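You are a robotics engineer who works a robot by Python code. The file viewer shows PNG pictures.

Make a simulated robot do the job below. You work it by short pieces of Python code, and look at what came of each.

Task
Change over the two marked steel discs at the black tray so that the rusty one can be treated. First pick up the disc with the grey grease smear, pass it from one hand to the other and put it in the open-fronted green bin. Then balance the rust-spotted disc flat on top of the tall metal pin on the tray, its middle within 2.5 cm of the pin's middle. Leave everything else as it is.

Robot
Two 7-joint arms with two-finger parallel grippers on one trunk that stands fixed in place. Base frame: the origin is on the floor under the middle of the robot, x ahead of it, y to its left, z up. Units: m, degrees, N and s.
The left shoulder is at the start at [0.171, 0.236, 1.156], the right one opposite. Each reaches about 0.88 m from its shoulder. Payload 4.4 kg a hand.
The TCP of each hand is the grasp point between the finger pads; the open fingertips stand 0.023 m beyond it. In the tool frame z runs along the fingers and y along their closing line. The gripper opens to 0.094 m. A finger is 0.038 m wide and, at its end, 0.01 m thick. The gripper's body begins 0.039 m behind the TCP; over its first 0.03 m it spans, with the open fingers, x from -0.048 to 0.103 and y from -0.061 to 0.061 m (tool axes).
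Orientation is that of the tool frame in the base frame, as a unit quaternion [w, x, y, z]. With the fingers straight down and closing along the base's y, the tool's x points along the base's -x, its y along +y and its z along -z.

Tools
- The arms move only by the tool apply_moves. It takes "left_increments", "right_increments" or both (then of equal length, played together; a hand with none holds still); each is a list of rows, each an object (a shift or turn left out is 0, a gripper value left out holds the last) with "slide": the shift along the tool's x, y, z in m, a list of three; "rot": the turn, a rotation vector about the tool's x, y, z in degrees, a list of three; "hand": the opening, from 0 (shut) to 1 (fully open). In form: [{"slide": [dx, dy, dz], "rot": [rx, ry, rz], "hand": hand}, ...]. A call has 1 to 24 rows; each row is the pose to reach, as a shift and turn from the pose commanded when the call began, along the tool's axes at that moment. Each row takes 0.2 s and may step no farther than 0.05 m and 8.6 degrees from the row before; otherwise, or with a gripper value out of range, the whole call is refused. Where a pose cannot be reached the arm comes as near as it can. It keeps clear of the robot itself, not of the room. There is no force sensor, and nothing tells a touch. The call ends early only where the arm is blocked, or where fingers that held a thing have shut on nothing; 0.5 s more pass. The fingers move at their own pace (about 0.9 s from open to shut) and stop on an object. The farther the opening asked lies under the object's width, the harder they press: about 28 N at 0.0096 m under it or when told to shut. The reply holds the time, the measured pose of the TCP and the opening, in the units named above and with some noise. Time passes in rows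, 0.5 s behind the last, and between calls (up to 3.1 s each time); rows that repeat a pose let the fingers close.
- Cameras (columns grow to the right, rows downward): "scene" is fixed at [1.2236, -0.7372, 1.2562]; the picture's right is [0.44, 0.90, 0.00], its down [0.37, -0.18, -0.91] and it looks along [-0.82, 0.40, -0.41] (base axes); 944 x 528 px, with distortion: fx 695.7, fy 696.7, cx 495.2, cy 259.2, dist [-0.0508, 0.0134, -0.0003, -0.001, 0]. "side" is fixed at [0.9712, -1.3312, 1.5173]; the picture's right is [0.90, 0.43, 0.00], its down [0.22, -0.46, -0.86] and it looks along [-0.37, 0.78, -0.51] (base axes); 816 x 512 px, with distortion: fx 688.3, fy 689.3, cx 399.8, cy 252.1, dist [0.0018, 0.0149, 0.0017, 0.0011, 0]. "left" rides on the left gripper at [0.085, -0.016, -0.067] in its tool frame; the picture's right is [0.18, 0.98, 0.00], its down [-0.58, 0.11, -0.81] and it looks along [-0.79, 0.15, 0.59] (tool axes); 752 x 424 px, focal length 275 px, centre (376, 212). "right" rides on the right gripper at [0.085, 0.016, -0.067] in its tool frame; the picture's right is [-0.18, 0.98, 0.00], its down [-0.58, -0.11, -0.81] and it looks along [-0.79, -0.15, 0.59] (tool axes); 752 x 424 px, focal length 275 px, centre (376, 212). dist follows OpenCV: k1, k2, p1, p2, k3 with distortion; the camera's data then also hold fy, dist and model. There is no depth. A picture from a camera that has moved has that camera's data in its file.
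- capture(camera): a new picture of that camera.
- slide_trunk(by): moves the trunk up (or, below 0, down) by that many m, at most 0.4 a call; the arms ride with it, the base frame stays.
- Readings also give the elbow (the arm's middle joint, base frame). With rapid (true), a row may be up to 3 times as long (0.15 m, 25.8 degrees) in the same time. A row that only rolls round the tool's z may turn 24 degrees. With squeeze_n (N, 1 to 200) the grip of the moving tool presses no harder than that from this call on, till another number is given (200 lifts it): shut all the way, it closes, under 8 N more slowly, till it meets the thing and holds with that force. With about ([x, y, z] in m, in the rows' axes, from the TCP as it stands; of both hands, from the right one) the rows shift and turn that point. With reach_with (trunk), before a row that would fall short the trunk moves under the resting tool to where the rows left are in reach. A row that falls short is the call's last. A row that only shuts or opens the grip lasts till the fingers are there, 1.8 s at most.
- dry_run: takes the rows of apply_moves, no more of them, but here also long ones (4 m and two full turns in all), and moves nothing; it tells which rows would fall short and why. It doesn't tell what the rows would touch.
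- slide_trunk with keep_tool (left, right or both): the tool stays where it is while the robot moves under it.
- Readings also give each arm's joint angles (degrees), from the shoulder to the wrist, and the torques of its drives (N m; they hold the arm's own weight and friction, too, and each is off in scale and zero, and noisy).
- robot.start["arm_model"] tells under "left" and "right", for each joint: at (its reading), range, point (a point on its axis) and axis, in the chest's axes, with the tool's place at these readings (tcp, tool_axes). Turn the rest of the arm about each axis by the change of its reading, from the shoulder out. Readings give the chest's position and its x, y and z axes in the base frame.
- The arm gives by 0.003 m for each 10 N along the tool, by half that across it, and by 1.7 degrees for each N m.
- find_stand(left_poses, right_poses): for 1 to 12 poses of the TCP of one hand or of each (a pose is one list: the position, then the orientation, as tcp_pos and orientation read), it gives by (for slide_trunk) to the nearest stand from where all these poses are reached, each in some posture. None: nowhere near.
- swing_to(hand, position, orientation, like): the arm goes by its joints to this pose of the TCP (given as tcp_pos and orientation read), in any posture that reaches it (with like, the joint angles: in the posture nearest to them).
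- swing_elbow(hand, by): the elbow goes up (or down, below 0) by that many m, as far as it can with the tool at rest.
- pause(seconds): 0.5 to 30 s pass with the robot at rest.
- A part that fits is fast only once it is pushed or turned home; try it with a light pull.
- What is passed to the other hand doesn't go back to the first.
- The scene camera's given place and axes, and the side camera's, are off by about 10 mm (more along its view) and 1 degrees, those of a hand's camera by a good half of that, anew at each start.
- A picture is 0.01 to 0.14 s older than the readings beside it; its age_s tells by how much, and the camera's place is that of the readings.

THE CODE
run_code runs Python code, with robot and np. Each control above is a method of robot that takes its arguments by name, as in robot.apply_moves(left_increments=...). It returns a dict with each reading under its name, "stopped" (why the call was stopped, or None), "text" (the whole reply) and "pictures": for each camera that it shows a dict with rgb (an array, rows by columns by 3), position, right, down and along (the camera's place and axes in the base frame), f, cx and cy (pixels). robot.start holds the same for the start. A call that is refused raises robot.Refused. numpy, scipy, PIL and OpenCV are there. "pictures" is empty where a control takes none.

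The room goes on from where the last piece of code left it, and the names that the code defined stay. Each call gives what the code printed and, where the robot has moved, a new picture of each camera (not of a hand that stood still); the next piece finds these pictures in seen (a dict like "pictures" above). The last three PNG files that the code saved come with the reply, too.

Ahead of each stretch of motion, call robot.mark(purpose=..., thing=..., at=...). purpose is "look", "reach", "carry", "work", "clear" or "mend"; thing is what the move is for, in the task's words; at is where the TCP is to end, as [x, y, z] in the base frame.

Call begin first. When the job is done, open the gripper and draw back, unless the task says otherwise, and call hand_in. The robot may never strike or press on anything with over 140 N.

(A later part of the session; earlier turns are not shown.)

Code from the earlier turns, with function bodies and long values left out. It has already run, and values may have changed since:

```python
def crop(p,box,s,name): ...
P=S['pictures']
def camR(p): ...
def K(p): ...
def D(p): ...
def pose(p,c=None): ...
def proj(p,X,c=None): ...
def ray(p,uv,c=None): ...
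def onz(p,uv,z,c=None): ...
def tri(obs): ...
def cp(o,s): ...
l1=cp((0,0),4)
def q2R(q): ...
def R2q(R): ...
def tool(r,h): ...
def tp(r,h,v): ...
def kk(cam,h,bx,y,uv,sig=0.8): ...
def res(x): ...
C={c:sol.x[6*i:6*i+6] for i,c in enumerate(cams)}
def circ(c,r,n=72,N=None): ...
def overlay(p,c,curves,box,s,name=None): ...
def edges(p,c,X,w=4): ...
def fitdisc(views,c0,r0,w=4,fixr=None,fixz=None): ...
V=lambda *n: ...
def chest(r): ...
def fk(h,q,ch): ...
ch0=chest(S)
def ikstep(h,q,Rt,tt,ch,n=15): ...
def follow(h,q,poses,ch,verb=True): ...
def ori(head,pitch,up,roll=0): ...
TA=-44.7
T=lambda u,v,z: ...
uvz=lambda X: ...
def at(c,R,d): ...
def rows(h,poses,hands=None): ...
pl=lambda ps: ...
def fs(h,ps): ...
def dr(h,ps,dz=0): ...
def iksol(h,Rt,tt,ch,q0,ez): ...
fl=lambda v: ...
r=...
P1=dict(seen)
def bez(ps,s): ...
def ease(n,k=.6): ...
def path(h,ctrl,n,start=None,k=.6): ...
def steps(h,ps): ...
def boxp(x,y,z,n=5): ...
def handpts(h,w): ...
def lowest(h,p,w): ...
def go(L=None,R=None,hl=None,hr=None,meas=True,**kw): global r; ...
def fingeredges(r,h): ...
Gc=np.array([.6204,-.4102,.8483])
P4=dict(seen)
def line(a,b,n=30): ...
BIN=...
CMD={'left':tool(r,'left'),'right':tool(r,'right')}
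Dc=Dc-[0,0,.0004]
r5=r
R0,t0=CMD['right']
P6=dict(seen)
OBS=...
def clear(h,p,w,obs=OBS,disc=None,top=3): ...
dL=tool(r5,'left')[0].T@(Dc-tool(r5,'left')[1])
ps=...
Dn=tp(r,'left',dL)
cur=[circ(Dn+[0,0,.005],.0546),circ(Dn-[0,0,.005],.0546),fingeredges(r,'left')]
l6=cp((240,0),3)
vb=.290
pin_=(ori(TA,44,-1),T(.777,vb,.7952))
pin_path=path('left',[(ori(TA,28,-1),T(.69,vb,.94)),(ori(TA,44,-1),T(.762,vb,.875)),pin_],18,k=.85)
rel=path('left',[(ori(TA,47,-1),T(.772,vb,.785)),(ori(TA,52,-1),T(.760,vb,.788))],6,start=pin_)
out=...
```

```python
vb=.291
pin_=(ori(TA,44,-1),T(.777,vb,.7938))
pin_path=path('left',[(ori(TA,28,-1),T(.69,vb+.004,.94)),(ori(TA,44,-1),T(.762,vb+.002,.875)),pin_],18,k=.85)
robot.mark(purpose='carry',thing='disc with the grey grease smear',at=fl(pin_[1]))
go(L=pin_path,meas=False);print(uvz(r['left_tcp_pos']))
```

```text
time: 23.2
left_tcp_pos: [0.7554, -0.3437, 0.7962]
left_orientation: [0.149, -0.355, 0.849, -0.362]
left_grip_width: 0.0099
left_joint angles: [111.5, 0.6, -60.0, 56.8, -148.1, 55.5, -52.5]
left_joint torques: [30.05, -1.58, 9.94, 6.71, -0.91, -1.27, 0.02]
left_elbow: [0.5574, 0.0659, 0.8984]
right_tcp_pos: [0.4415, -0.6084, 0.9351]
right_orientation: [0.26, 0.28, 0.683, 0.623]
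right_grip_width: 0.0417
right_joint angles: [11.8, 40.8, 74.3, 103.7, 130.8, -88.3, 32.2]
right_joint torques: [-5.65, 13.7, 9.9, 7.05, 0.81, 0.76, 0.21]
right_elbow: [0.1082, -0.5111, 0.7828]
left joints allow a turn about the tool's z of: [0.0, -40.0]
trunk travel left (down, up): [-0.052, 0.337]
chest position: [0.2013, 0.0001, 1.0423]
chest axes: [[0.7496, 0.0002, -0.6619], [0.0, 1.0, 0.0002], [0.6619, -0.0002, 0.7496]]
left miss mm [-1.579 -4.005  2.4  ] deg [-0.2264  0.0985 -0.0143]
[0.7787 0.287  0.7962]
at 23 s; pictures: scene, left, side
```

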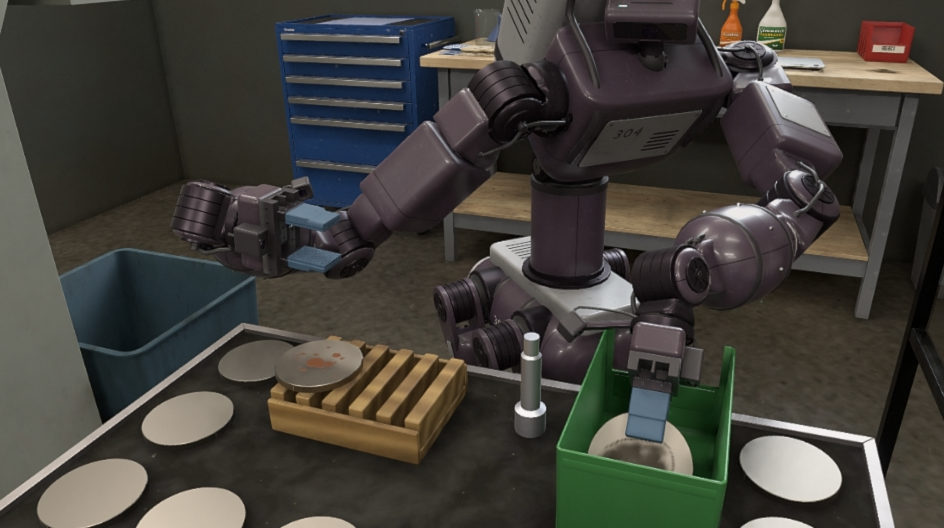

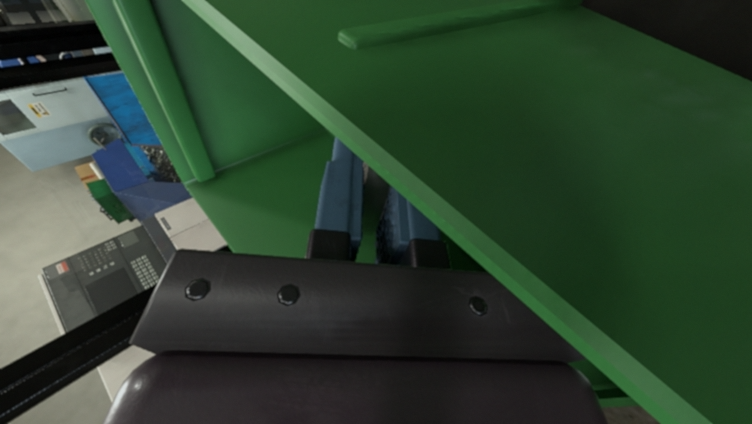

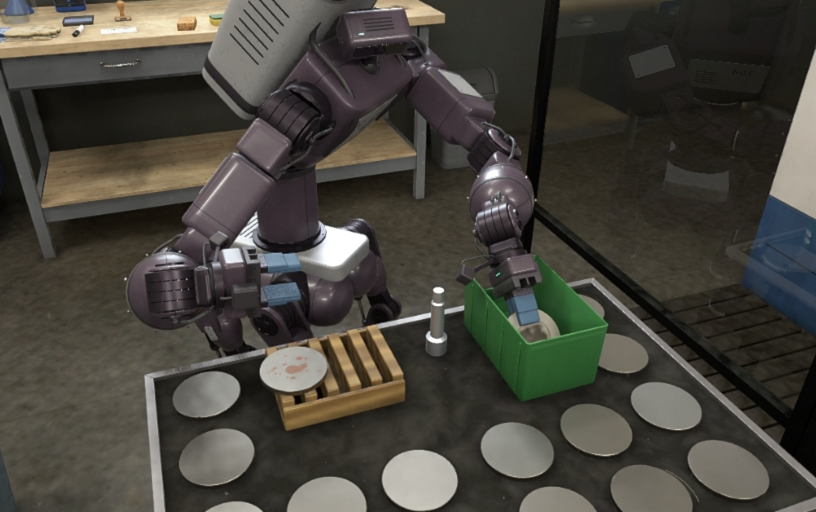

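```python
CMD['left']=tool(r,'left');vb=.289
p0=(ori(TA,44,-1),T(.778,vb,.793))
p1=(ori(TA,45,-1),T(.776,vb,.789))
a_=[p0]+path('left',[p1],8,start=p0,k=0)
rel=path('left',[(ori(TA,47,-1),T(.771,vb,.784)),(ori(TA,52,-1),T(.760,vb,.7875))],6,start=p1)
robot.mark(purpose='carry',thing='disc with the grey grease smear',at=fl(rel[-1][1]))
go(L=a_+rel,hl=[0,.16,.26,.38,.5,.62,.75,.88,1]+[1]*6,meas=False);print(uvz(r['left_tcp_pos']))
```

```text
time: 27.2
left_tcp_pos: [0.7439, -0.3278, 0.7857]
left_orientation: [0.125, -0.364, 0.872, -0.304]
left_grip_width: 0.0937
left_joint angles: [111.6, 1.5, -60.2, 58.3, -142.5, 62.3, -55.0]
left_joint torques: [26.76, -1.1, 7.67, 5.41, -0.31, -0.4, -0.02]
left_elbow: [0.5597, 0.0718, 0.8955]
right_tcp_pos: [0.4412, -0.6082, 0.9351]
right_orientation: [0.26, 0.28, 0.683, 0.623]
right_grip_width: 0.0417
right_joint angles: [11.8, 40.8, 74.3, 103.7, 130.8, -88.3, 32.2]
right_joint torques: [-5.68, 13.83, 10.32, 7.38, 0.9, 0.74, 0.28]
right_elbow: [0.1082, -0.5111, 0.7828]
left joints allow a turn about the tool's z of: [10.0, -60.0]
trunk travel left (down, up): [-0.052, 0.337]
chest position: [0.201, 0.0002, 1.0423]
chest axes: [[0.7498, 0.0001, -0.6617], [0.0, 1.0, 0.0001], [0.6617, 0.0, 0.7498]]
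left miss mm [ 0.4113  1.3589 -1.8   ] deg [-0.3884 -0.1227 -0.051 ]
[0.7593 0.2903 0.7857]
at 27 s; pictures: scene, left, side
```

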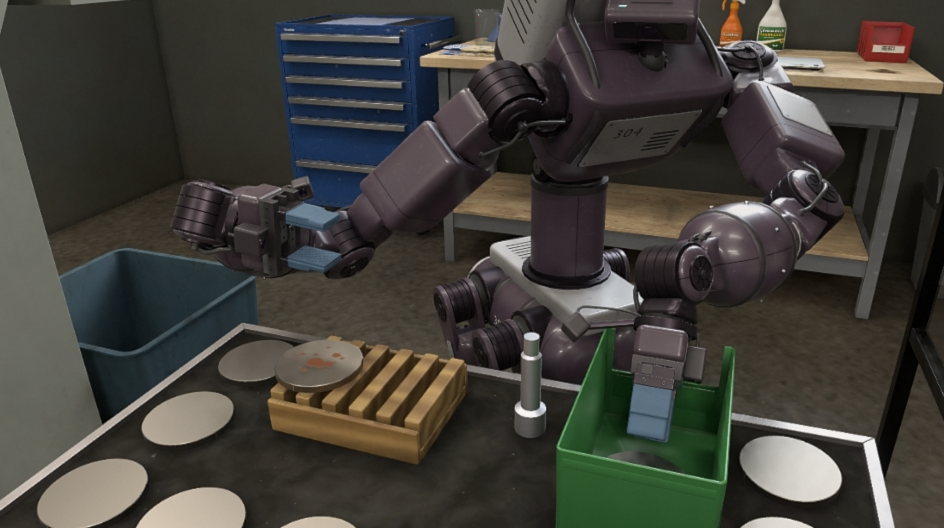

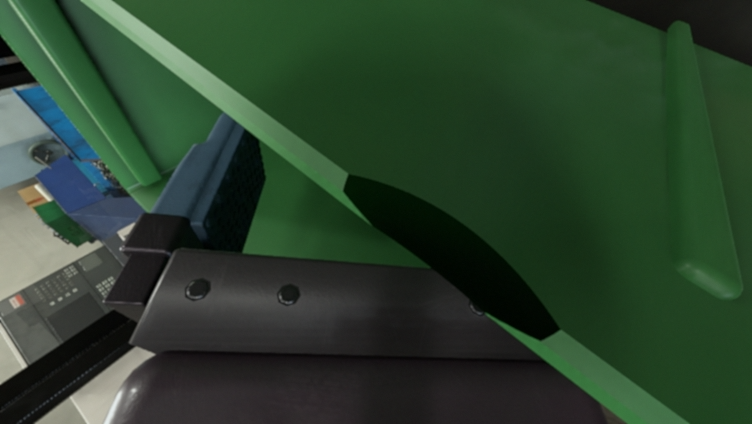

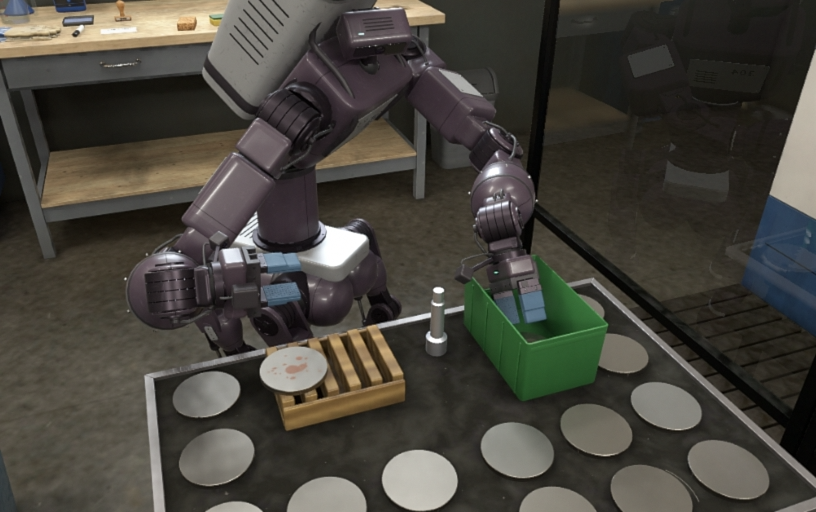

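```python
P7=dict(seen);r7=r;ch=chest(r);qR=r['right_joint angles']
Ru=fitdisc([(P['scene'],C['scene']),(P['side'],C['side']),(P['right'],C['right']),(P1['right'],C['right']),(P6['right'],C['right'])],[.459,-.627,.778],.0546,4)
print(uvz(Ru[:3]))
Rc_=np.array([Ru[0],Ru[1],.773])
for nm,c_ in(('now',ch),('start',ch0)):
  for hd in (45.3,):
    for ez in(.76,.8,.84,.88,.92,.96,1.0):
        q,c=iksol('right',*at(Rc_,ori(hd,11,1),.056),c_,qR,ez);p=fk('right',q,c_)[2]
        print(nm,hd,ez,np.round(q),'%.3f'%c,'elbow',uvz(p[3]),'fore',uvz(p[4]),'wrist',uvz(p[5]))
follow('right',qR,[at(Rc_,ori(45.3,11,1),.10),at(Rc_,ori(45.3,11,1),.056)],ch)
RK=[line(T(.695,-.1555,.768),T(.828,-.1555,.768)),line(T(.695,.043,.768),T(.828,.043,.768))]
cur=[circ(Ru[:3],.0546),circ(Ru[:3]-[0,0,.01],.0546)]+RK
overlay(P1['right'],C['right'],cur,(230,0,500,220),5,'a.png')
overlay(P6['right'],C['right'],cur,(0,0,300,400),3,'b.png')
p=fk('right',qR,ch)[2];ax=(p[5]-p[4])/np.linalg.norm(p[5]-p[4])
overlay(P7['side'],C['side'],[circ(p[5]-s*ax,rr,36,ax) for s,rr in((0,.045),(.1,.065),(.17,.065))]+[line(p[3],p[4]),line(p[4],p[5])],(100,190,340,440),4,'c.png');
```

```text
fit [ 0.4587 -0.627   0.7773  0.0543] [70, 71, 70, 71, 33] 0.44605431754441566 mm
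[ 0.7671 -0.123   0.7773]
now 45.3 0.76 [  16.   37.   70.   83.  119. -101.   11.] 0.000 elbow [ 0.4325 -0.2629  0.76  ] fore [ 0.5414 -0.3002  0.7609] wrist [ 0.7671 -0.337   0.8146]
now 45.3 0.8 [  6.  42.  61.  83. 129. -93.   5.] 0.000 elbow [ 0.4219 -0.3041  0.8   ] fore [ 0.5334 -0.3311  0.7908] wrist [ 0.7671 -0.337   0.8146]
now 45.3 0.84 [ -1.  46.  54.  82. 138. -86.  -1.] 0.000 elbow [ 0.421  -0.3323  0.84  ] fore [ 0.5327 -0.3523  0.8208] wrist [ 0.7671 -0.337   0.8146]
now 45.3 0.88 [ -8.  51.  48.  82. 148. -81.  -7.] 0.000 elbow [ 0.4266 -0.3517  0.88  ] fore [ 0.5369 -0.3669  0.8509] wrist [ 0.7671 -0.337   0.8146]
now 45.3 0.92 [-14.  56.  43.  82. 157. -77. -15.] 0.000 elbow [ 0.4375 -0.3638  0.92  ] fore [ 0.5451 -0.376   0.881 ] wrist [ 0.7671 -0.337   0.8146]
now 45.3 0.96 [-18.  60.  40.  82. 164. -76. -20.] 0.009 elbow [ 0.4475 -0.368   0.9464] fore [ 0.5526 -0.3791  0.9009] wrist [ 0.767  -0.337   0.8147]
now 45.3 1.0 [-18.  60.  40.  82. 164. -76. -20.] 0.143 elbow [ 0.4475 -0.3681  0.9468] fore [ 0.5526 -0.3792  0.9013] wrist [ 0.767  -0.337   0.8151]
start 45.3 0.76 [  23.   31.   75.   64.   86. -115.   -1.] 0.214 elbow [ 0.4533 -0.1878  0.8253] fore [ 0.5538 -0.2381  0.8005] wrist [ 0.7666 -0.3368  0.8146]
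start 45.3 0.8 [  23.   31.   75.   64.   86. -115.   -1.] 0.033 elbow [ 0.4536 -0.1881  0.8255] fore [ 0.5541 -0.2384  0.8006] wrist [ 0.7669 -0.3369  0.8146]
start 45.3 0.84 [  14.   35.   60.   64.  102. -104.   -2.] 0.000 elbow [ 0.435  -0.2394  0.84  ] fore [ 0.5395 -0.2787  0.812 ] wrist [ 0.7671 -0.337   0.8146]
start 45.3 0.88 [  4.  43.  42.  64. 122. -91.  -7.] 0.000 elbow [ 0.4283 -0.3001  0.88  ] fore [ 0.5342 -0.3265  0.8434] wrist [ 0.7671 -0.337   0.8146]
start 45.3 0.92 [ -2.  51.  29.  63. 138. -83. -14.] 0.000 elbow [ 0.4365 -0.3334  0.92  ] fore [ 0.5406 -0.3529  0.875 ] wrist [ 0.7671 -0.337   0.8146]
start 45.3 0.96 [ -6.  58.  17.  63. 153. -78. -22.] 0.000 elbow [ 0.4524 -0.3525  0.96  ] fore [ 0.5532 -0.368   0.9067] wrist [ 0.7671 -0.337   0.8146]
start 45.3 1.0 [ -7.  64.   8.  63. 164. -76. -27.] 0.007 elbow [ 0.4672 -0.3588  0.988 ] fore [ 0.5649 -0.373   0.9288] wrist [ 0.767  -0.337   0.8147]
   right [  10.   41.   70.   77.  124. -103.    7.] err 0.0000 turn 6 elbow [ 0.1  -0.51  0.79]
   right [ 13.  38.  67.  83. 121. -99.  10.] err 0.0000 turn 0 elbow [ 0.11 -0.5   0.77]
at 27 s; pictures: a.png, b.png, c.png
```

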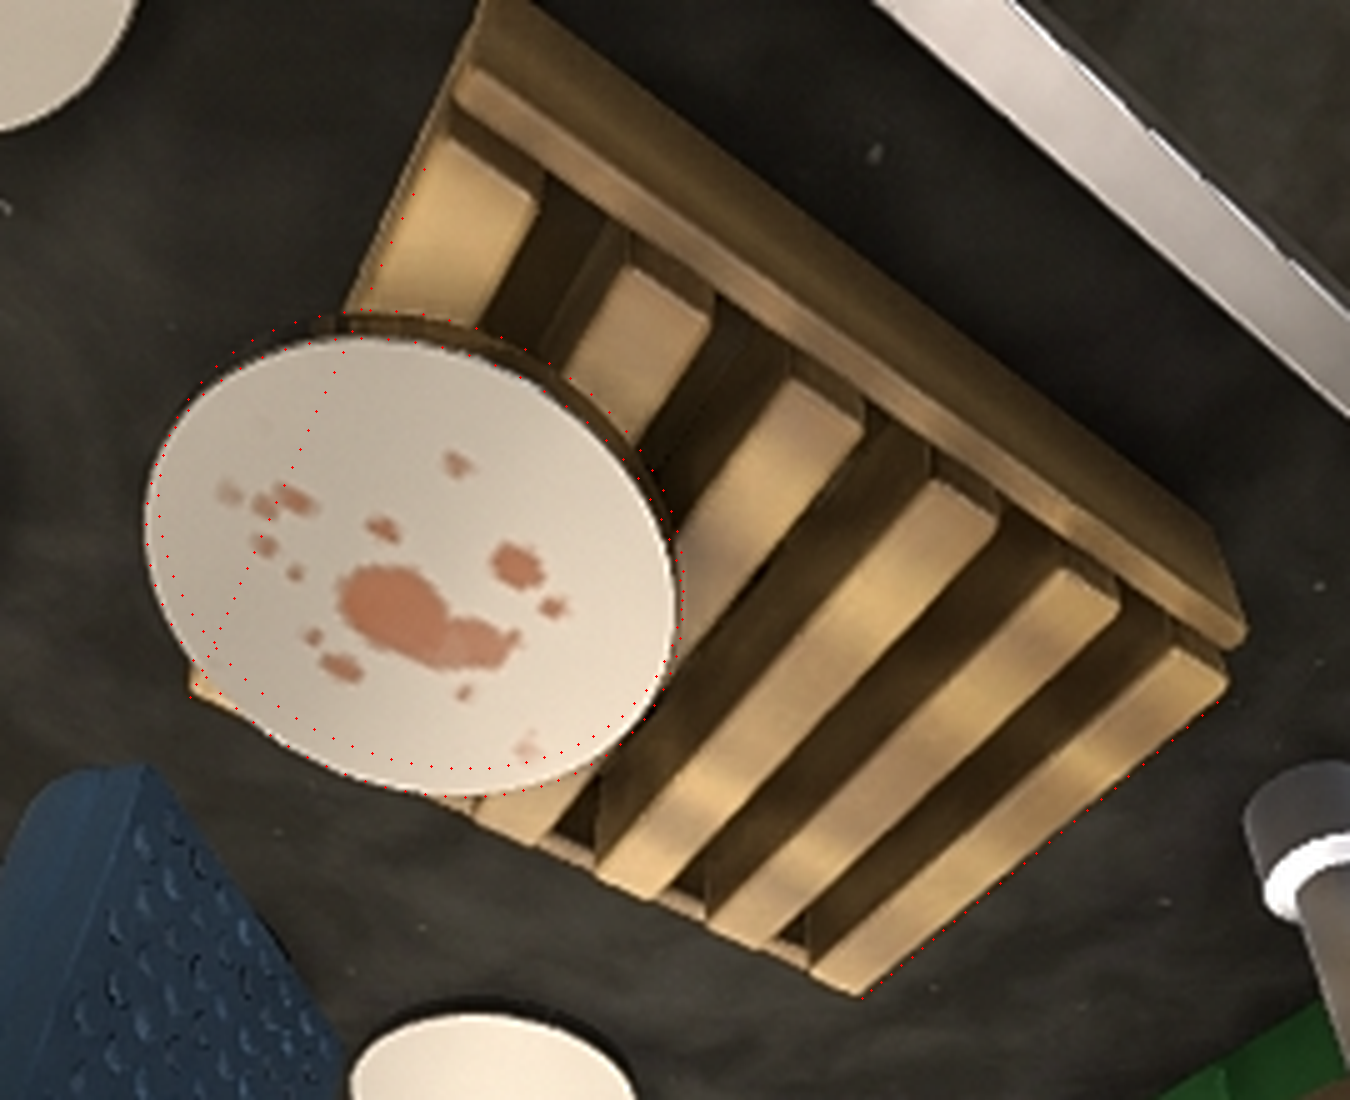

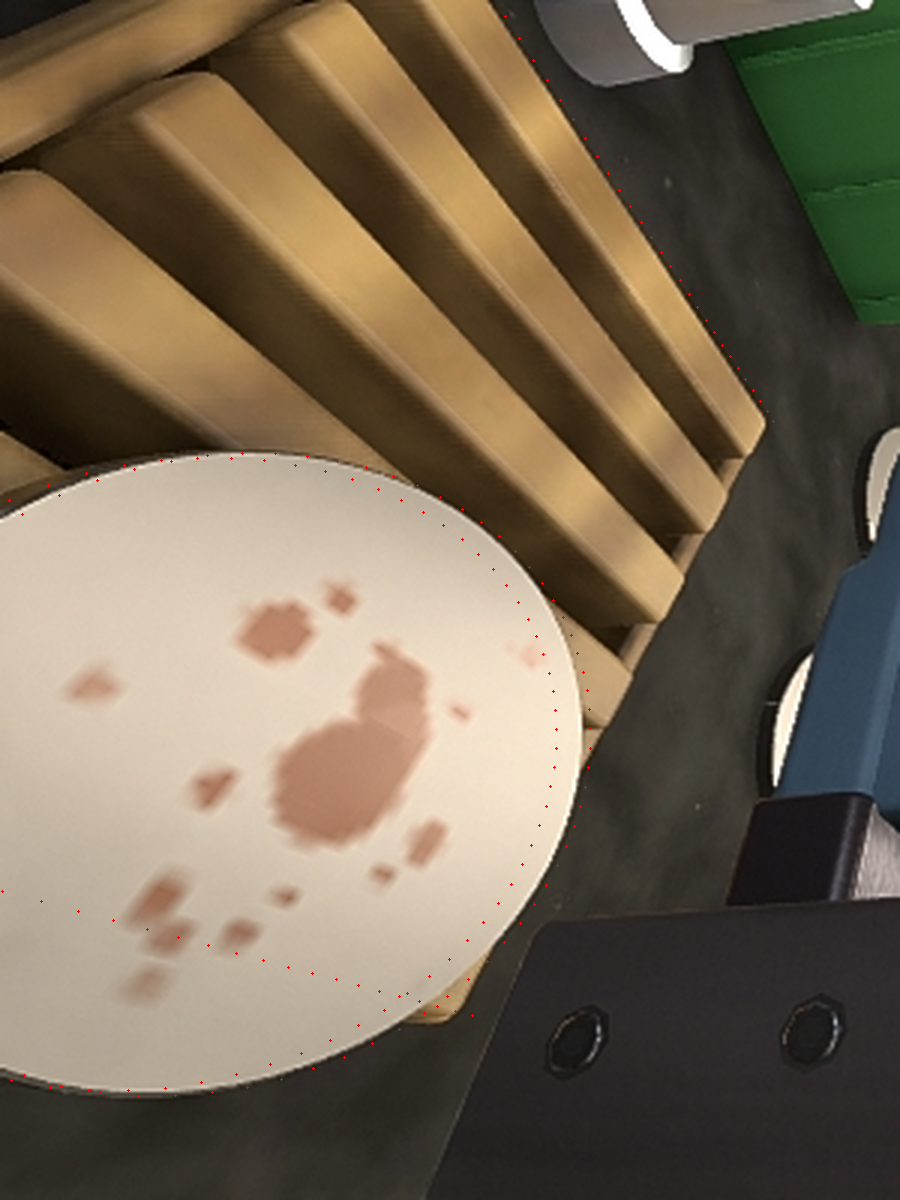

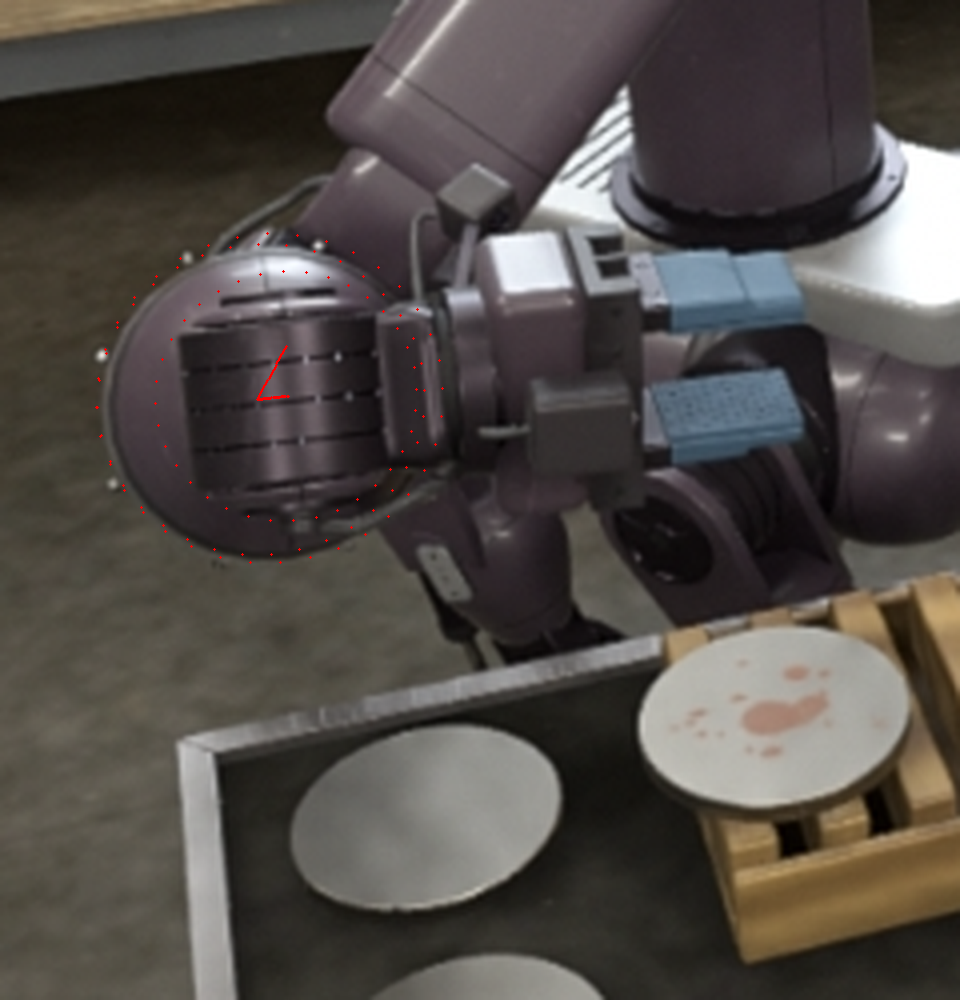

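```python
CMD={'left':tool(r,'left'),'right':tool(r,'right')}
out=path('left',[(ori(TA,52,-1),T(.738,.287,.825)),(ori(TA,50,-1),T(.69,.288,.92)),(ori(-55,35,-1),T(.58,.38,.97))],12,k=.85)
robot.mark(purpose='clear',thing='disc with the grey grease smear',at=fl(out[-1][1]))
go(L=out);
CMD['right']=tool(r,'right')
RR=ori(45.3,11,1)
ps=path('right',[(ori(45.3,9,1),T(.762,-.225,.90)),(RR,T(.767,-.228,.822))],8)
print(steps('right',ps))
robot.mark(purpose='reach',thing='rust-spotted disc',at=fl(T(.767,-.179,.773)))
go(R=ps,hr=[.36]*8);print(uvz(r['right_tcp_pos']),uvz(r['right_elbow']))
```

```text
time: 30.0
left_tcp_pos: [0.6778, -0.139, 0.972]
left_orientation: [0.14, -0.269, 0.846, -0.439]
left_grip_width: 0.0937
left_joint angles: [105.2, 32.9, -46.6, 114.7, -136.4, 74.2, -53.3]
left_joint torques: [23.61, 2.23, 9.08, 2.79, -0.38, -0.47, 0.02]
left_elbow: [0.6009, 0.2778, 0.9058]
right_tcp_pos: [0.4413, -0.6081, 0.9354]
right_orientation: [0.26, 0.28, 0.683, 0.623]
right_grip_width: 0.0417
right_joint angles: [11.8, 40.8, 74.2, 103.7, 130.7, -88.3, 32.2]
right_joint torques: [-5.92, 14.0, 9.92, 7.66, 0.8, 0.9, 0.28]
right_elbow: [0.1086, -0.5086, 0.7845]
left joints allow a turn about the tool's z of: [190.0, -260.0]
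trunk travel left (down, up): [-0.052, 0.337]
chest position: [0.202, 0.0009, 1.0421]
chest axes: [[0.7508, 0.0, -0.6605], [0.0, 1.0, 0.0], [0.6605, 0.0, 0.7508]]
left miss mm [-1.7537 -1.1349  2.    ] deg [0.1347 0.0459 0.2987]
(np.float64(0.026621013738186268), np.float64(0.9942896481914225))
time: 32.0
left_tcp_pos: [0.678, -0.1391, 0.9722]
left_orientation: [0.14, -0.269, 0.846, -0.439]
left_grip_width: 0.0937
left_joint angles: [105.3, 32.9, -46.5, 114.6, -136.4, 74.3, -53.3]
left_joint torques: [22.57, 2.46, 9.49, 2.73, -0.49, -0.52, -0.04]
left_elbow: [0.6009, 0.2778, 0.9058]
right_tcp_pos: [0.3854, -0.7002, 0.824]
right_orientation: [0.24, 0.292, 0.713, 0.591]
right_grip_width: 0.034
right_joint angles: [7.6, 43.0, 70.8, 78.7, 127.7, -102.1, 10.0]
right_joint torques: [-8.47, 14.67, 11.3, 8.39, 0.92, 0.29, 0.24]
right_elbow: [0.0965, -0.5233, 0.8023]
right joints allow a turn about the tool's z of: [180.0, -190.0]
trunk travel left (down, up): [-0.052, 0.337]
chest position: [0.202, 0.0009, 1.0419]
chest axes: [[0.7505, -0.0001, -0.6609], [0.0, 1.0, -0.0001], [0.6609, 0.0, 0.7505]]
right miss mm [0.5908 1.366  2.    ] deg [ 0.2893 -0.0514  0.2955]
[ 0.7665 -0.2266  0.824 ] [ 0.4367 -0.3041  0.8023]
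at 32 s; pictures: scene, right, left, side
```

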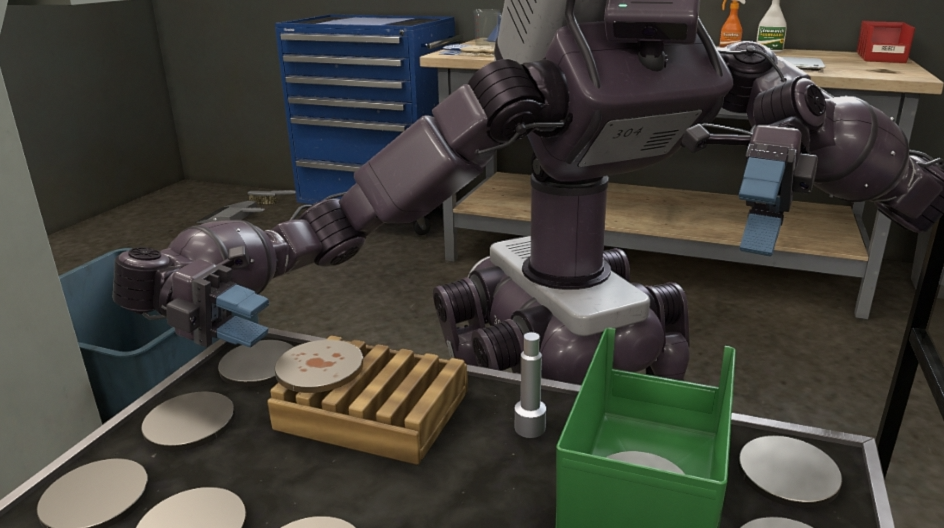

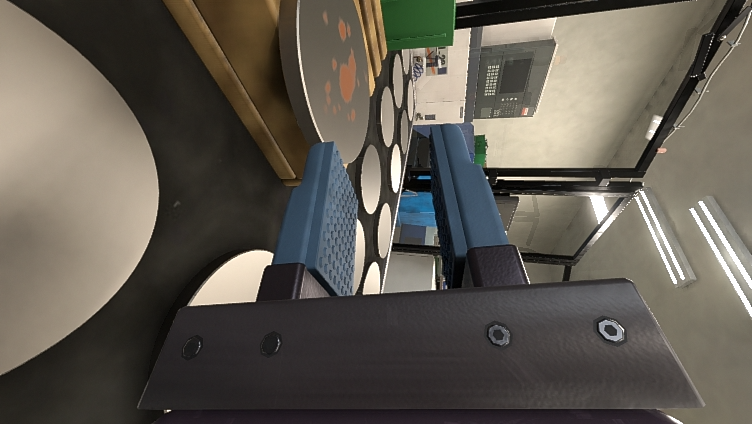

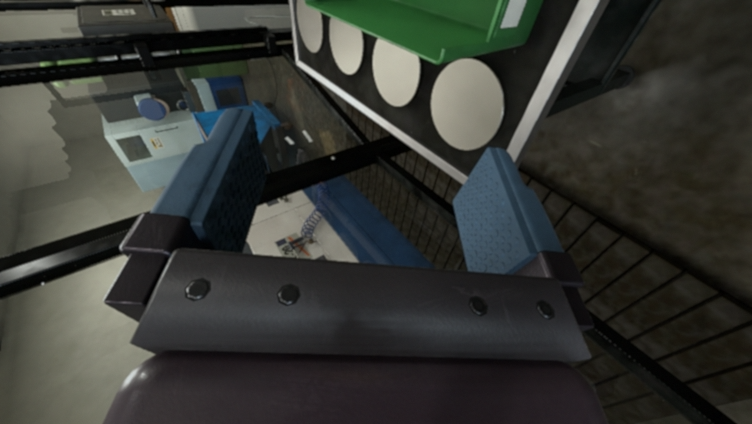

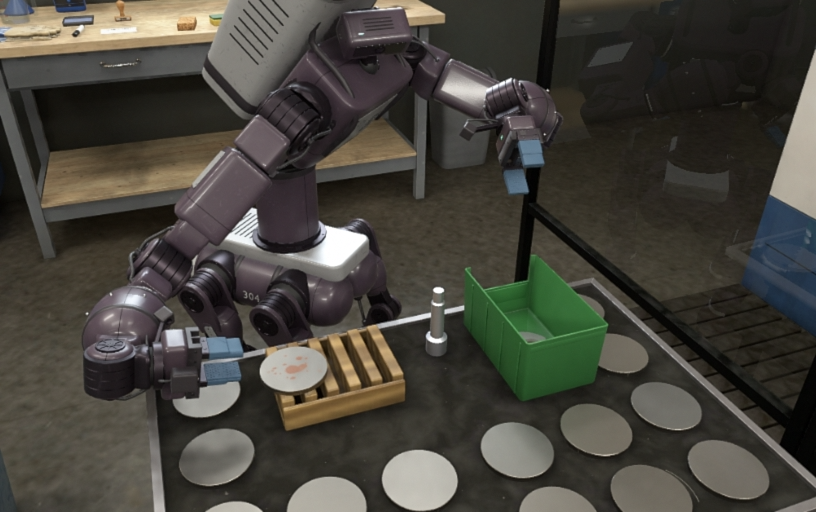

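```python
P8=dict(seen);r8=r
r=robot.swing_elbow(hand='right',by=.09);print(r['text'])
cur=[circ(Ru[:3],.0546),circ(Ru[:3]-[0,0,.01],.0546),line(T(.695,-.1555,.768),T(.828,-.1555,.768)),line(T(.69,-.1555,.714),T(.834,-.1555,.714)),line(T(.834,-.1555,.757),T(.834,-.1555,.714),10),fingeredges(r8,'right')]
overlay(P8['right'],C['right'],cur,(150,0,520,280),4,'a.png')
overlay(P8['side'],C['side'],cur,(160,310,350,440),7,'b.png');
```

```text
time: 33.4
left_tcp_pos: [0.6782, -0.1394, 0.9717]
left_orientation: [0.14, -0.269, 0.846, -0.439]
left_grip_width: 0.0937
left_joint angles: [105.0, 32.9, -46.6, 114.5, -136.4, 74.1, -53.4]
left_joint torques: [22.78, 2.55, 8.85, 2.58, -0.43, -0.43, -0.02]
left_elbow: [0.5992, 0.2788, 0.9096]
right_tcp_pos: [0.386, -0.7012, 0.8245]
right_orientation: [0.239, 0.292, 0.714, 0.59]
right_grip_width: 0.034
right_joint angles: [-9.4, 51.1, 56.1, 78.0, 147.5, -89.4, -4.1]
right_joint torques: [-9.21, 12.26, 14.82, 4.96, 0.91, -0.28, 0.3]
right_elbow: [0.0516, -0.552, 0.8945]
trunk travel left (down, up): [-0.052, 0.337]
chest position: [0.2016, 0.0009, 1.0426]
chest axes: [[0.752, 0.0, -0.6591], [0.0, 1.0, 0.0], [0.6591, 0.0, 0.752]]
at 33 s; pictures: scene, side, a.png, b.png
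```

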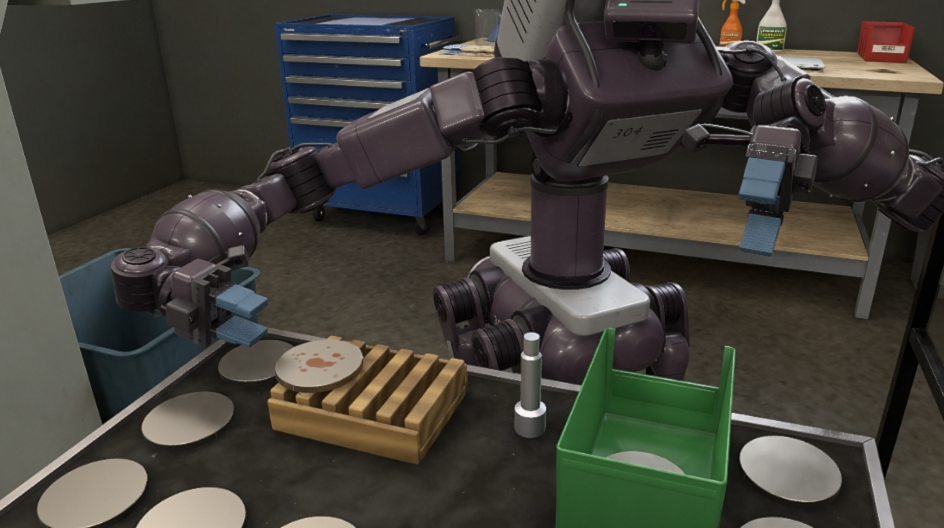

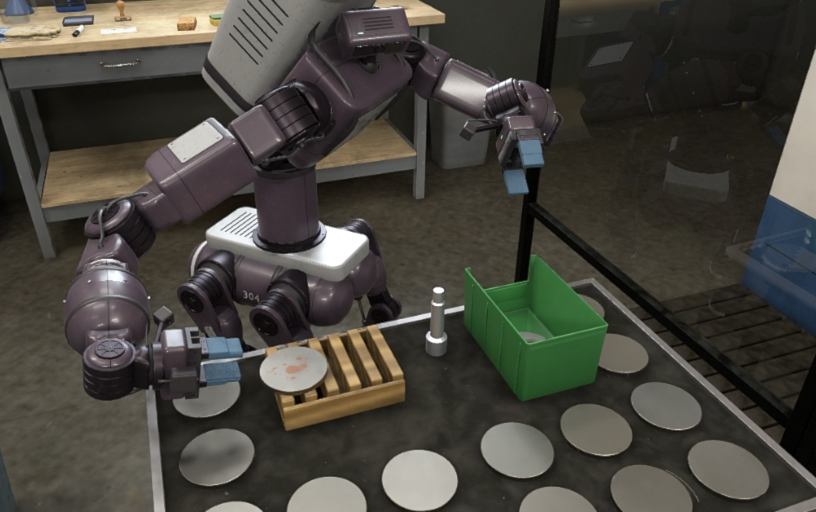

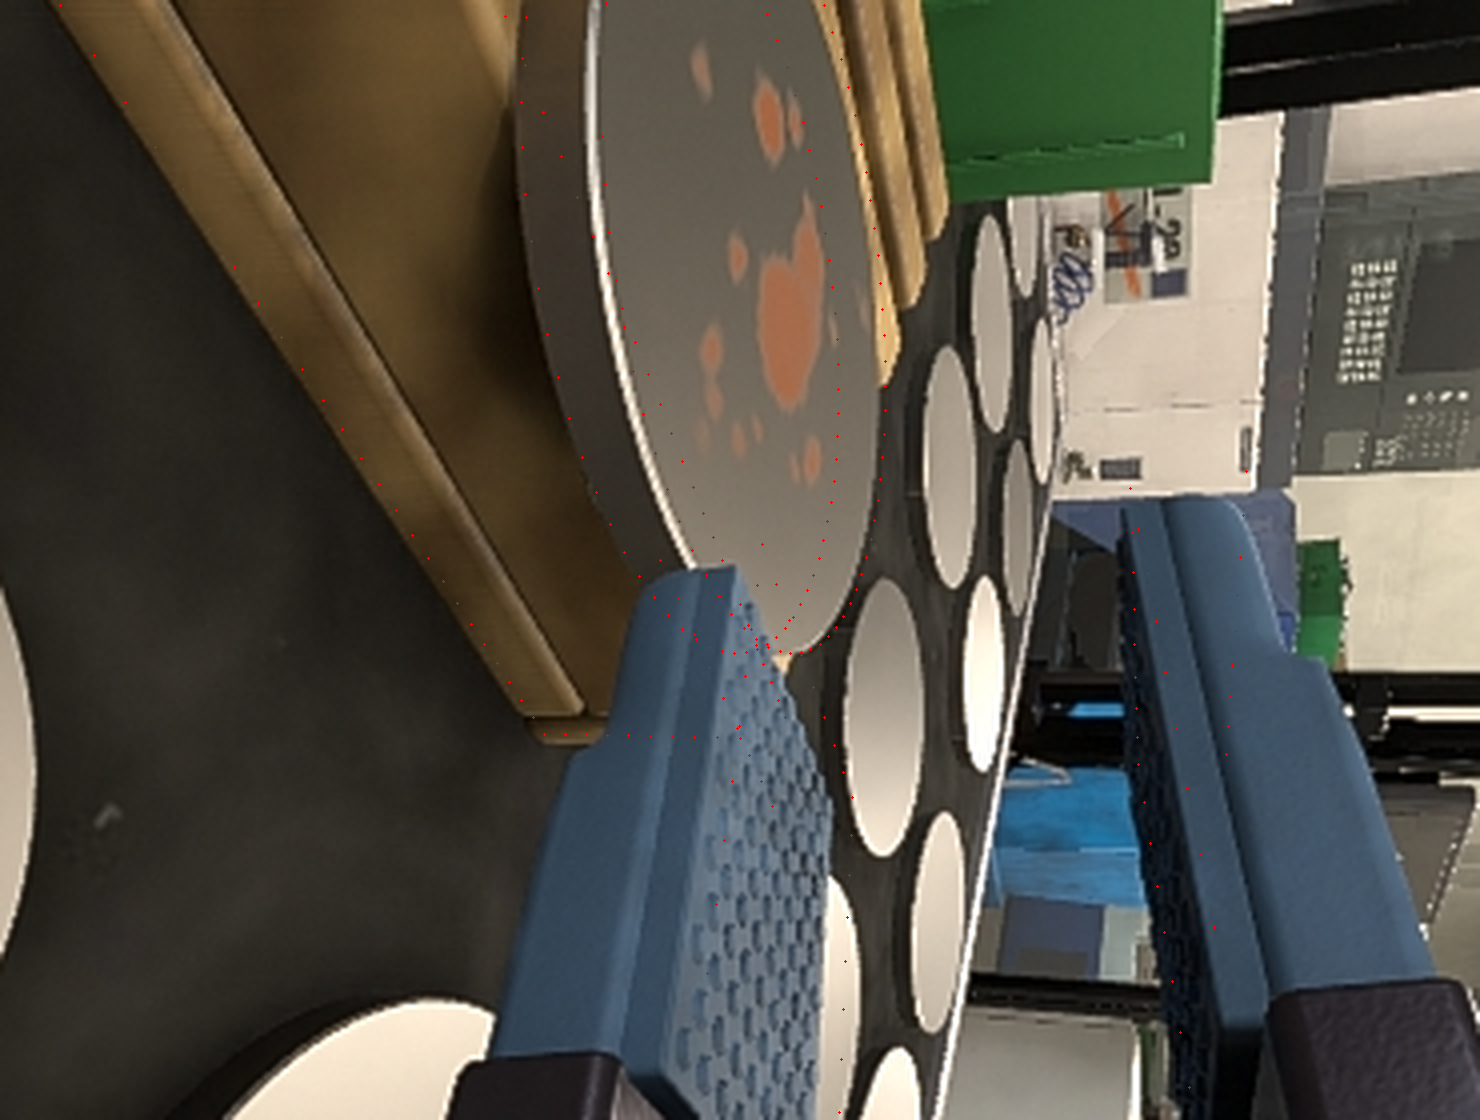

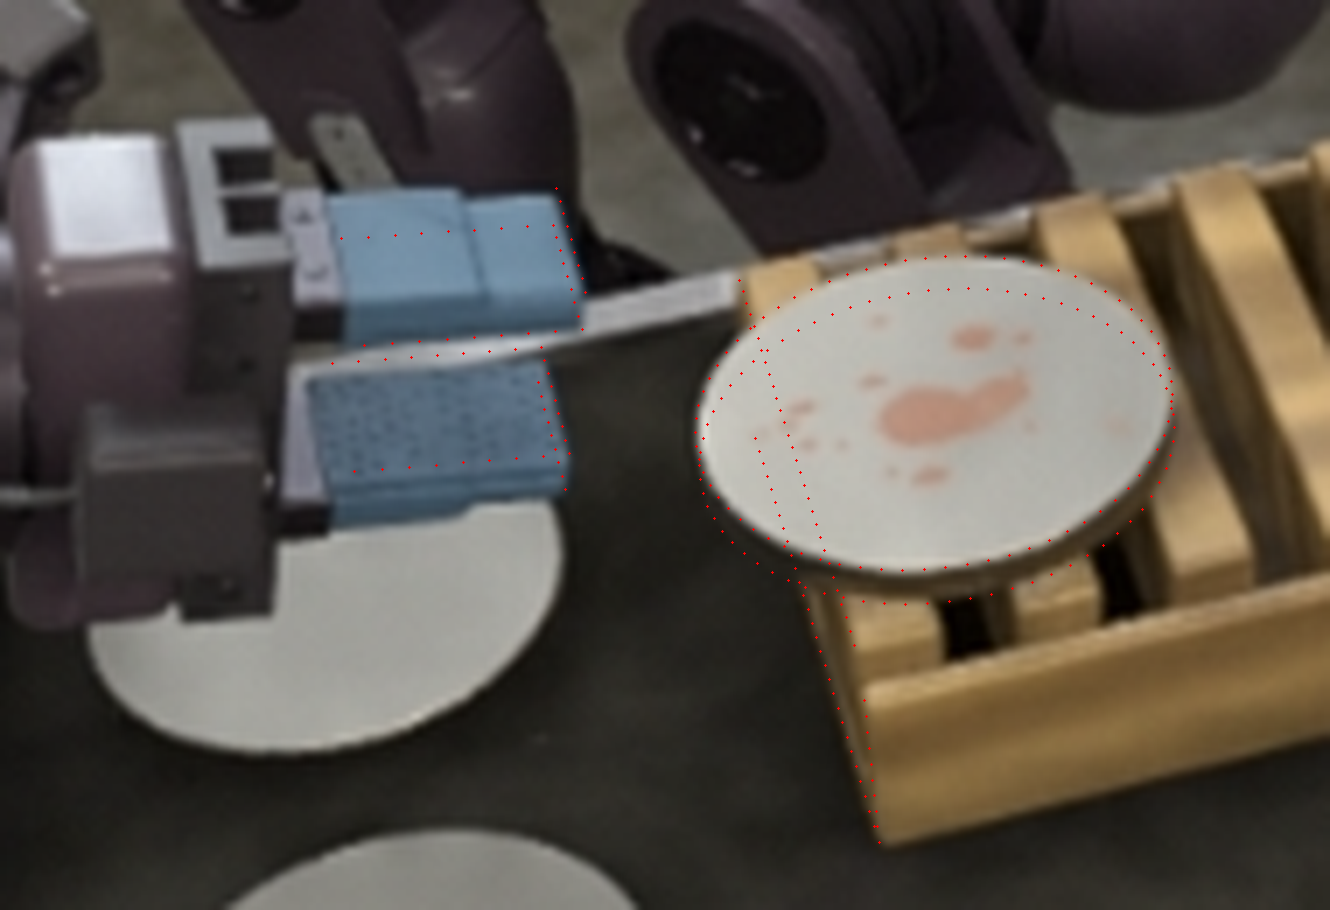

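```python
CMD['right']=tool(r,'right')
RR=ori(45.3,10,1)
OB2={'rack':((.686,.835),(-.1545,.045),(.71,.768)),'disc':((.712,.822),(-.178,-.068),(.7675,.778)),'tray':((.63,1.3),(-.356,.545),(.6,.722))}
ps=path('right',[(RR,T(.767,-.230,.772)),(RR,T(.767,-.215,.7755)),(RR,T(.767,-.1775,.7755))],10,k=.8)
for p in ps:print(uvz(p[1]),clear('right',p,.034,OB2))
assert min(clear('right',p,.034,OB2)[0][0] for p in ps)>1.5
go(R=ps,meas=False);print(uvz(r['right_tcp_pos']),uvz(r['right_elbow']))
```

```text
[ 0.7675 -0.2272  0.8181] [(32.9, 'f-', 'disc'), (55.2, 'rail', 'tray'), (56.5, 'body', 'tray')]
[ 0.7674 -0.2272  0.8075] [(30.7, 'f-', 'disc'), (44.5, 'rail', 'tray'), (45.7, 'body', 'tray')]
[ 0.7673 -0.2261  0.7962] [(28.5, 'f-', 'disc'), (33.0, 'rail', 'tray'), (34.1, 'body', 'tray')]
[ 0.7672 -0.223   0.7867] [(23.4, 'rail', 'tray'), (24.4, 'body', 'tray'), (25.4, 'f-', 'disc')]
[ 0.7671 -0.2174  0.7803] [(16.9, 'rail', 'tray'), (17.9, 'body', 'tray'), (20.4, 'f+', 'disc')]
[ 0.767  -0.2096  0.7769] [(13.1, 'f+', 'disc'), (13.5, 'rail', 'tray'), (14.5, 'body', 'tray')]
[ 0.767  -0.2001  0.7757] [(10.4, 'f+', 'disc'), (12.2, 'rail', 'tray'), (12.8, 'f-', 'disc')]
[ 0.767  -0.1903  0.7755] [(10.2, 'f+', 'disc'), (11.4, 'f-', 'disc'), (12.0, 'rail', 'tray')]
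[ 0.767  -0.1821  0.7755] [(8.0, 'f-', 'rack'), (9.9, 'f-', 'disc'), (10.2, 'f+', 'disc')]
[ 0.767  -0.1775  0.7755] [(3.3, 'f-', 'rack'), (9.2, 'f-', 'disc'), (10.2, 'f+', 'disc')]
time: 35.7
left_tcp_pos: [0.6782, -0.1393, 0.9717]
left_orientation: [0.14, -0.269, 0.846, -0.439]
left_grip_width: 0.0937
left_joint angles: [105.2, 32.9, -46.6, 114.5, -136.4, 74.2, -53.3]
left_joint torques: [22.95, 2.64, 9.55, 3.04, -0.39, -0.44, -0.03]
left_elbow: [0.6036, 0.2782, 0.9076]
right_tcp_pos: [0.42, -0.664, 0.773]
right_orientation: [0.244, 0.294, 0.709, 0.593]
right_grip_width: 0.034
right_joint angles: [-1.7, 46.1, 52.4, 81.8, 140.0, -85.4, -2.8]
right_joint torques: [-8.2, 12.67, 13.75, 6.07, 0.99, -0.13, 0.22]
right_elbow: [0.0646, -0.5321, 0.8426]
right joints allow a turn about the tool's z of: [190.0, -180.0]
trunk travel left (down, up): [-0.052, 0.337]
chest position: [0.2019, 0.0009, 1.0421]
chest axes: [[0.7509, 0.0, -0.6604], [0.0, 1.0, 0.0], [0.6604, 0.0, 0.7509]]
right miss mm [-0.3306  1.6706 -2.5   ] deg [-0.066   0.2829 -0.2153]
[ 0.7656 -0.1765  0.773 ] [ 0.4202 -0.3328  0.8426]
at 36 s; pictures: scene, right, side
```

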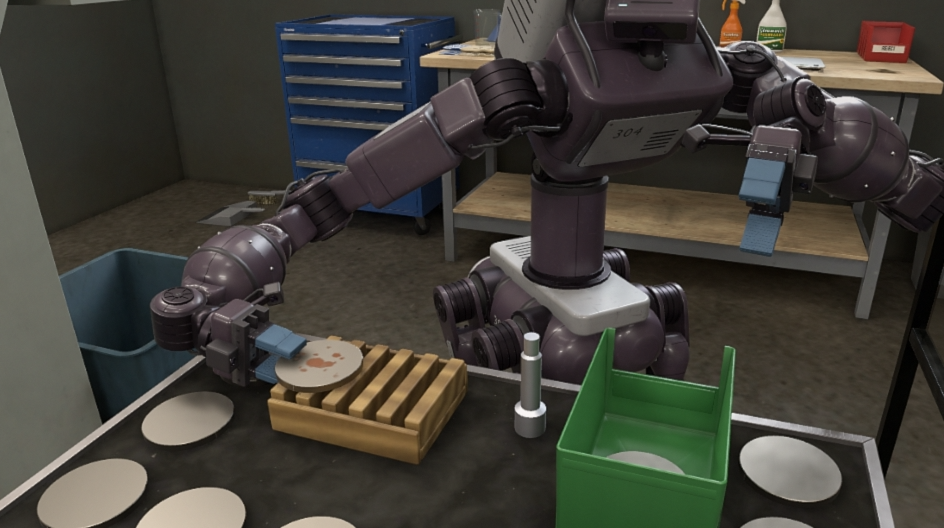

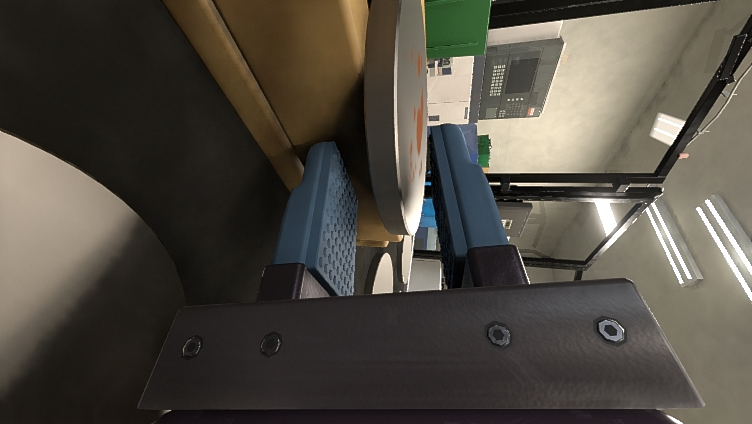

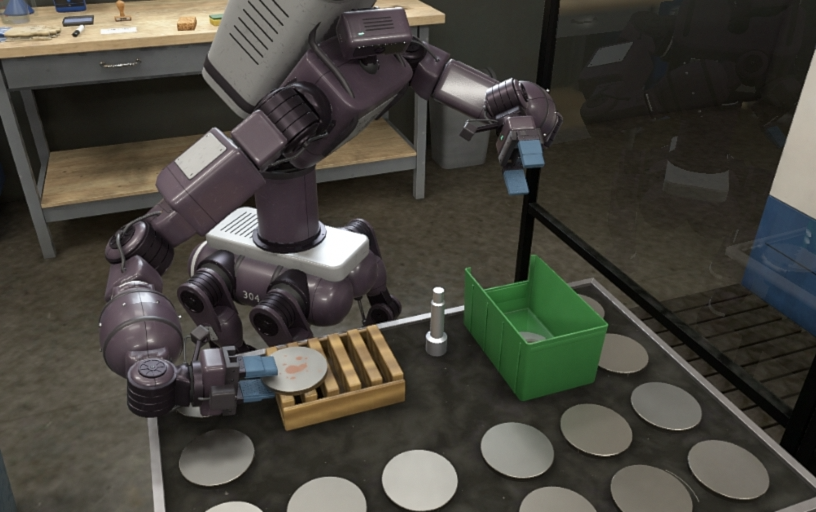

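```python
P9=dict(seen);r9=r
CMD['right']=tool(r,'right')
ps=path('right',[(ori(45.3,8.5,1),T(.7665,-.1768,.7755))],3,k=0)
go(R=ps+[ps[-1]],hr=[.28,.2,0,0],meas=False);print(uvz(r['right_tcp_pos']),uvz(r['right_elbow']))
```

```text
time: 36.6
left_tcp_pos: [0.6782, -0.1392, 0.9719]
left_orientation: [0.14, -0.269, 0.846, -0.439]
left_grip_width: 0.0937
left_joint angles: [105.2, 32.9, -46.6, 114.5, -136.4, 74.2, -53.3]
left_joint torques: [22.42, 2.59, 9.67, 2.79, -0.53, -0.51, 0.02]
left_elbow: [0.6008, 0.2801, 0.9068]
right_tcp_pos: [0.4192, -0.6666, 0.7766]
right_orientation: [0.252, 0.288, 0.696, 0.607]
right_grip_width: 0.012
right_joint angles: [-0.6, 45.8, 52.8, 80.8, 141.4, -86.3, -3.1]
right_joint torques: [-7.7, 12.93, 12.79, 6.26, 0.53, -0.32, 0.16]
right_elbow: [0.07, -0.5305, 0.8372]
right joints allow a turn about the tool's z of: [190.0, -180.0]
trunk travel left (down, up): [-0.052, 0.337]
chest position: [0.2018, 0.001, 1.0422]
chest axes: [[0.7511, 0.0, -0.6601], [0.0, 1.0, -0.0001], [0.6601, 0.0001, 0.7511]]
right miss mm [-1.2676 -1.7786  1.1   ] deg [ 0.4584 -0.5494 -0.3161]
[ 0.7669 -0.179   0.7766] [ 0.4229 -0.3278  0.8372]
at 37 s; pictures: scene, right, side
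```

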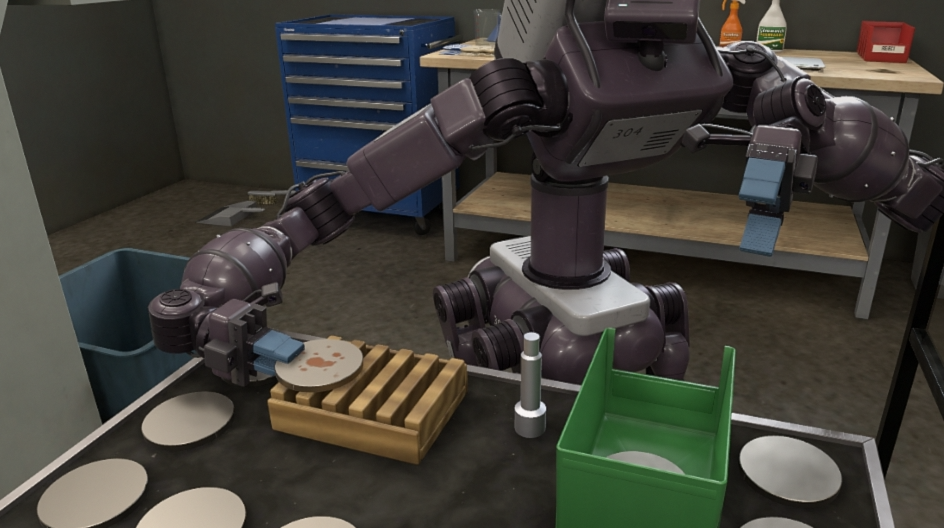

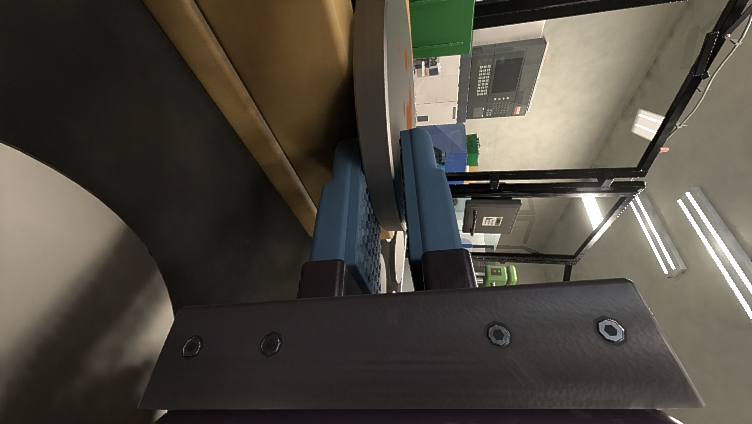

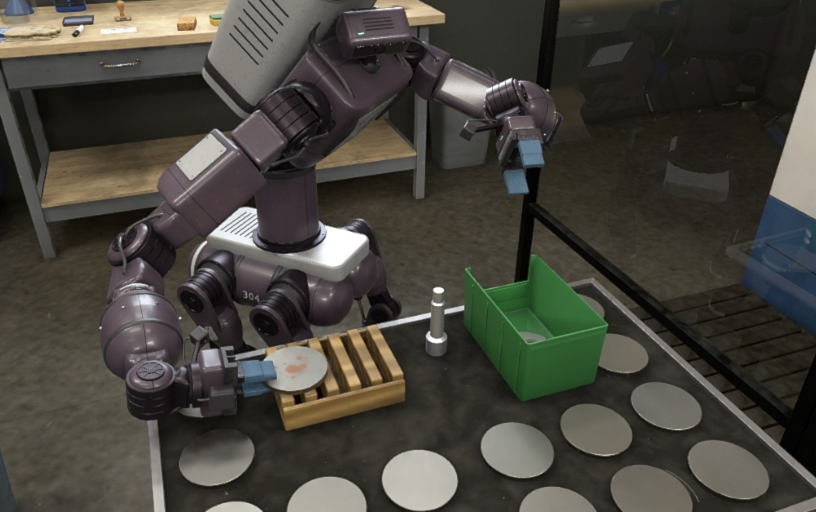

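```python
P10=dict(seen);r10=r
CMD['right']=tool(r,'right')
ps=path('right',[(ori(45.3,0,1),T(.767,-.179,.802))],6)
robot.mark(purpose='carry',thing='rust-spotted disc',at=fl(at(Gc,ori(25,0,1),.056)[1]))
go(R=ps);print(uvz(r['right_tcp_pos']),uvz(r['right_elbow']))
```

```text
time: 38.5
left_tcp_pos: [0.6784, -0.1397, 0.971]
left_orientation: [0.14, -0.268, 0.847, -0.438]
left_grip_width: 0.0937
left_joint angles: [105.2, 32.9, -46.6, 114.5, -136.4, 74.2, -53.3]
left_joint torques: [22.73, 2.22, 9.38, 2.77, -0.47, -0.52, 0.06]
left_elbow: [0.6008, 0.2801, 0.9068]
right_tcp_pos: [0.4221, -0.6669, 0.7993]
right_orientation: [0.267, 0.269, 0.657, 0.651]
right_grip_width: 0.0097
right_joint angles: [3.0, 43.7, 56.6, 80.9, 143.8, -89.6, 0.6]
right_joint torques: [-6.79, 15.7, 16.66, 8.35, 2.73, -0.05, 0.26]
right_elbow: [0.0814, -0.5209, 0.8178]
right joints allow a turn about the tool's z of: [180.0, -190.0]
trunk travel left (down, up): [-0.052, 0.337]
chest position: [0.2022, 0.0005, 1.042]
chest axes: [[0.7507, 0.0003, -0.6606], [0.0, 1.0, 0.0004], [0.6606, -0.0003, 0.7507]]
right miss mm [ 2.8245 -0.1632 -2.7   ] deg [-0.3882  0.3349  0.1337]
[ 0.7691 -0.1771  0.7993] [ 0.4243 -0.313   0.8178]
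at 38 s; pictures: scene, right, side
```

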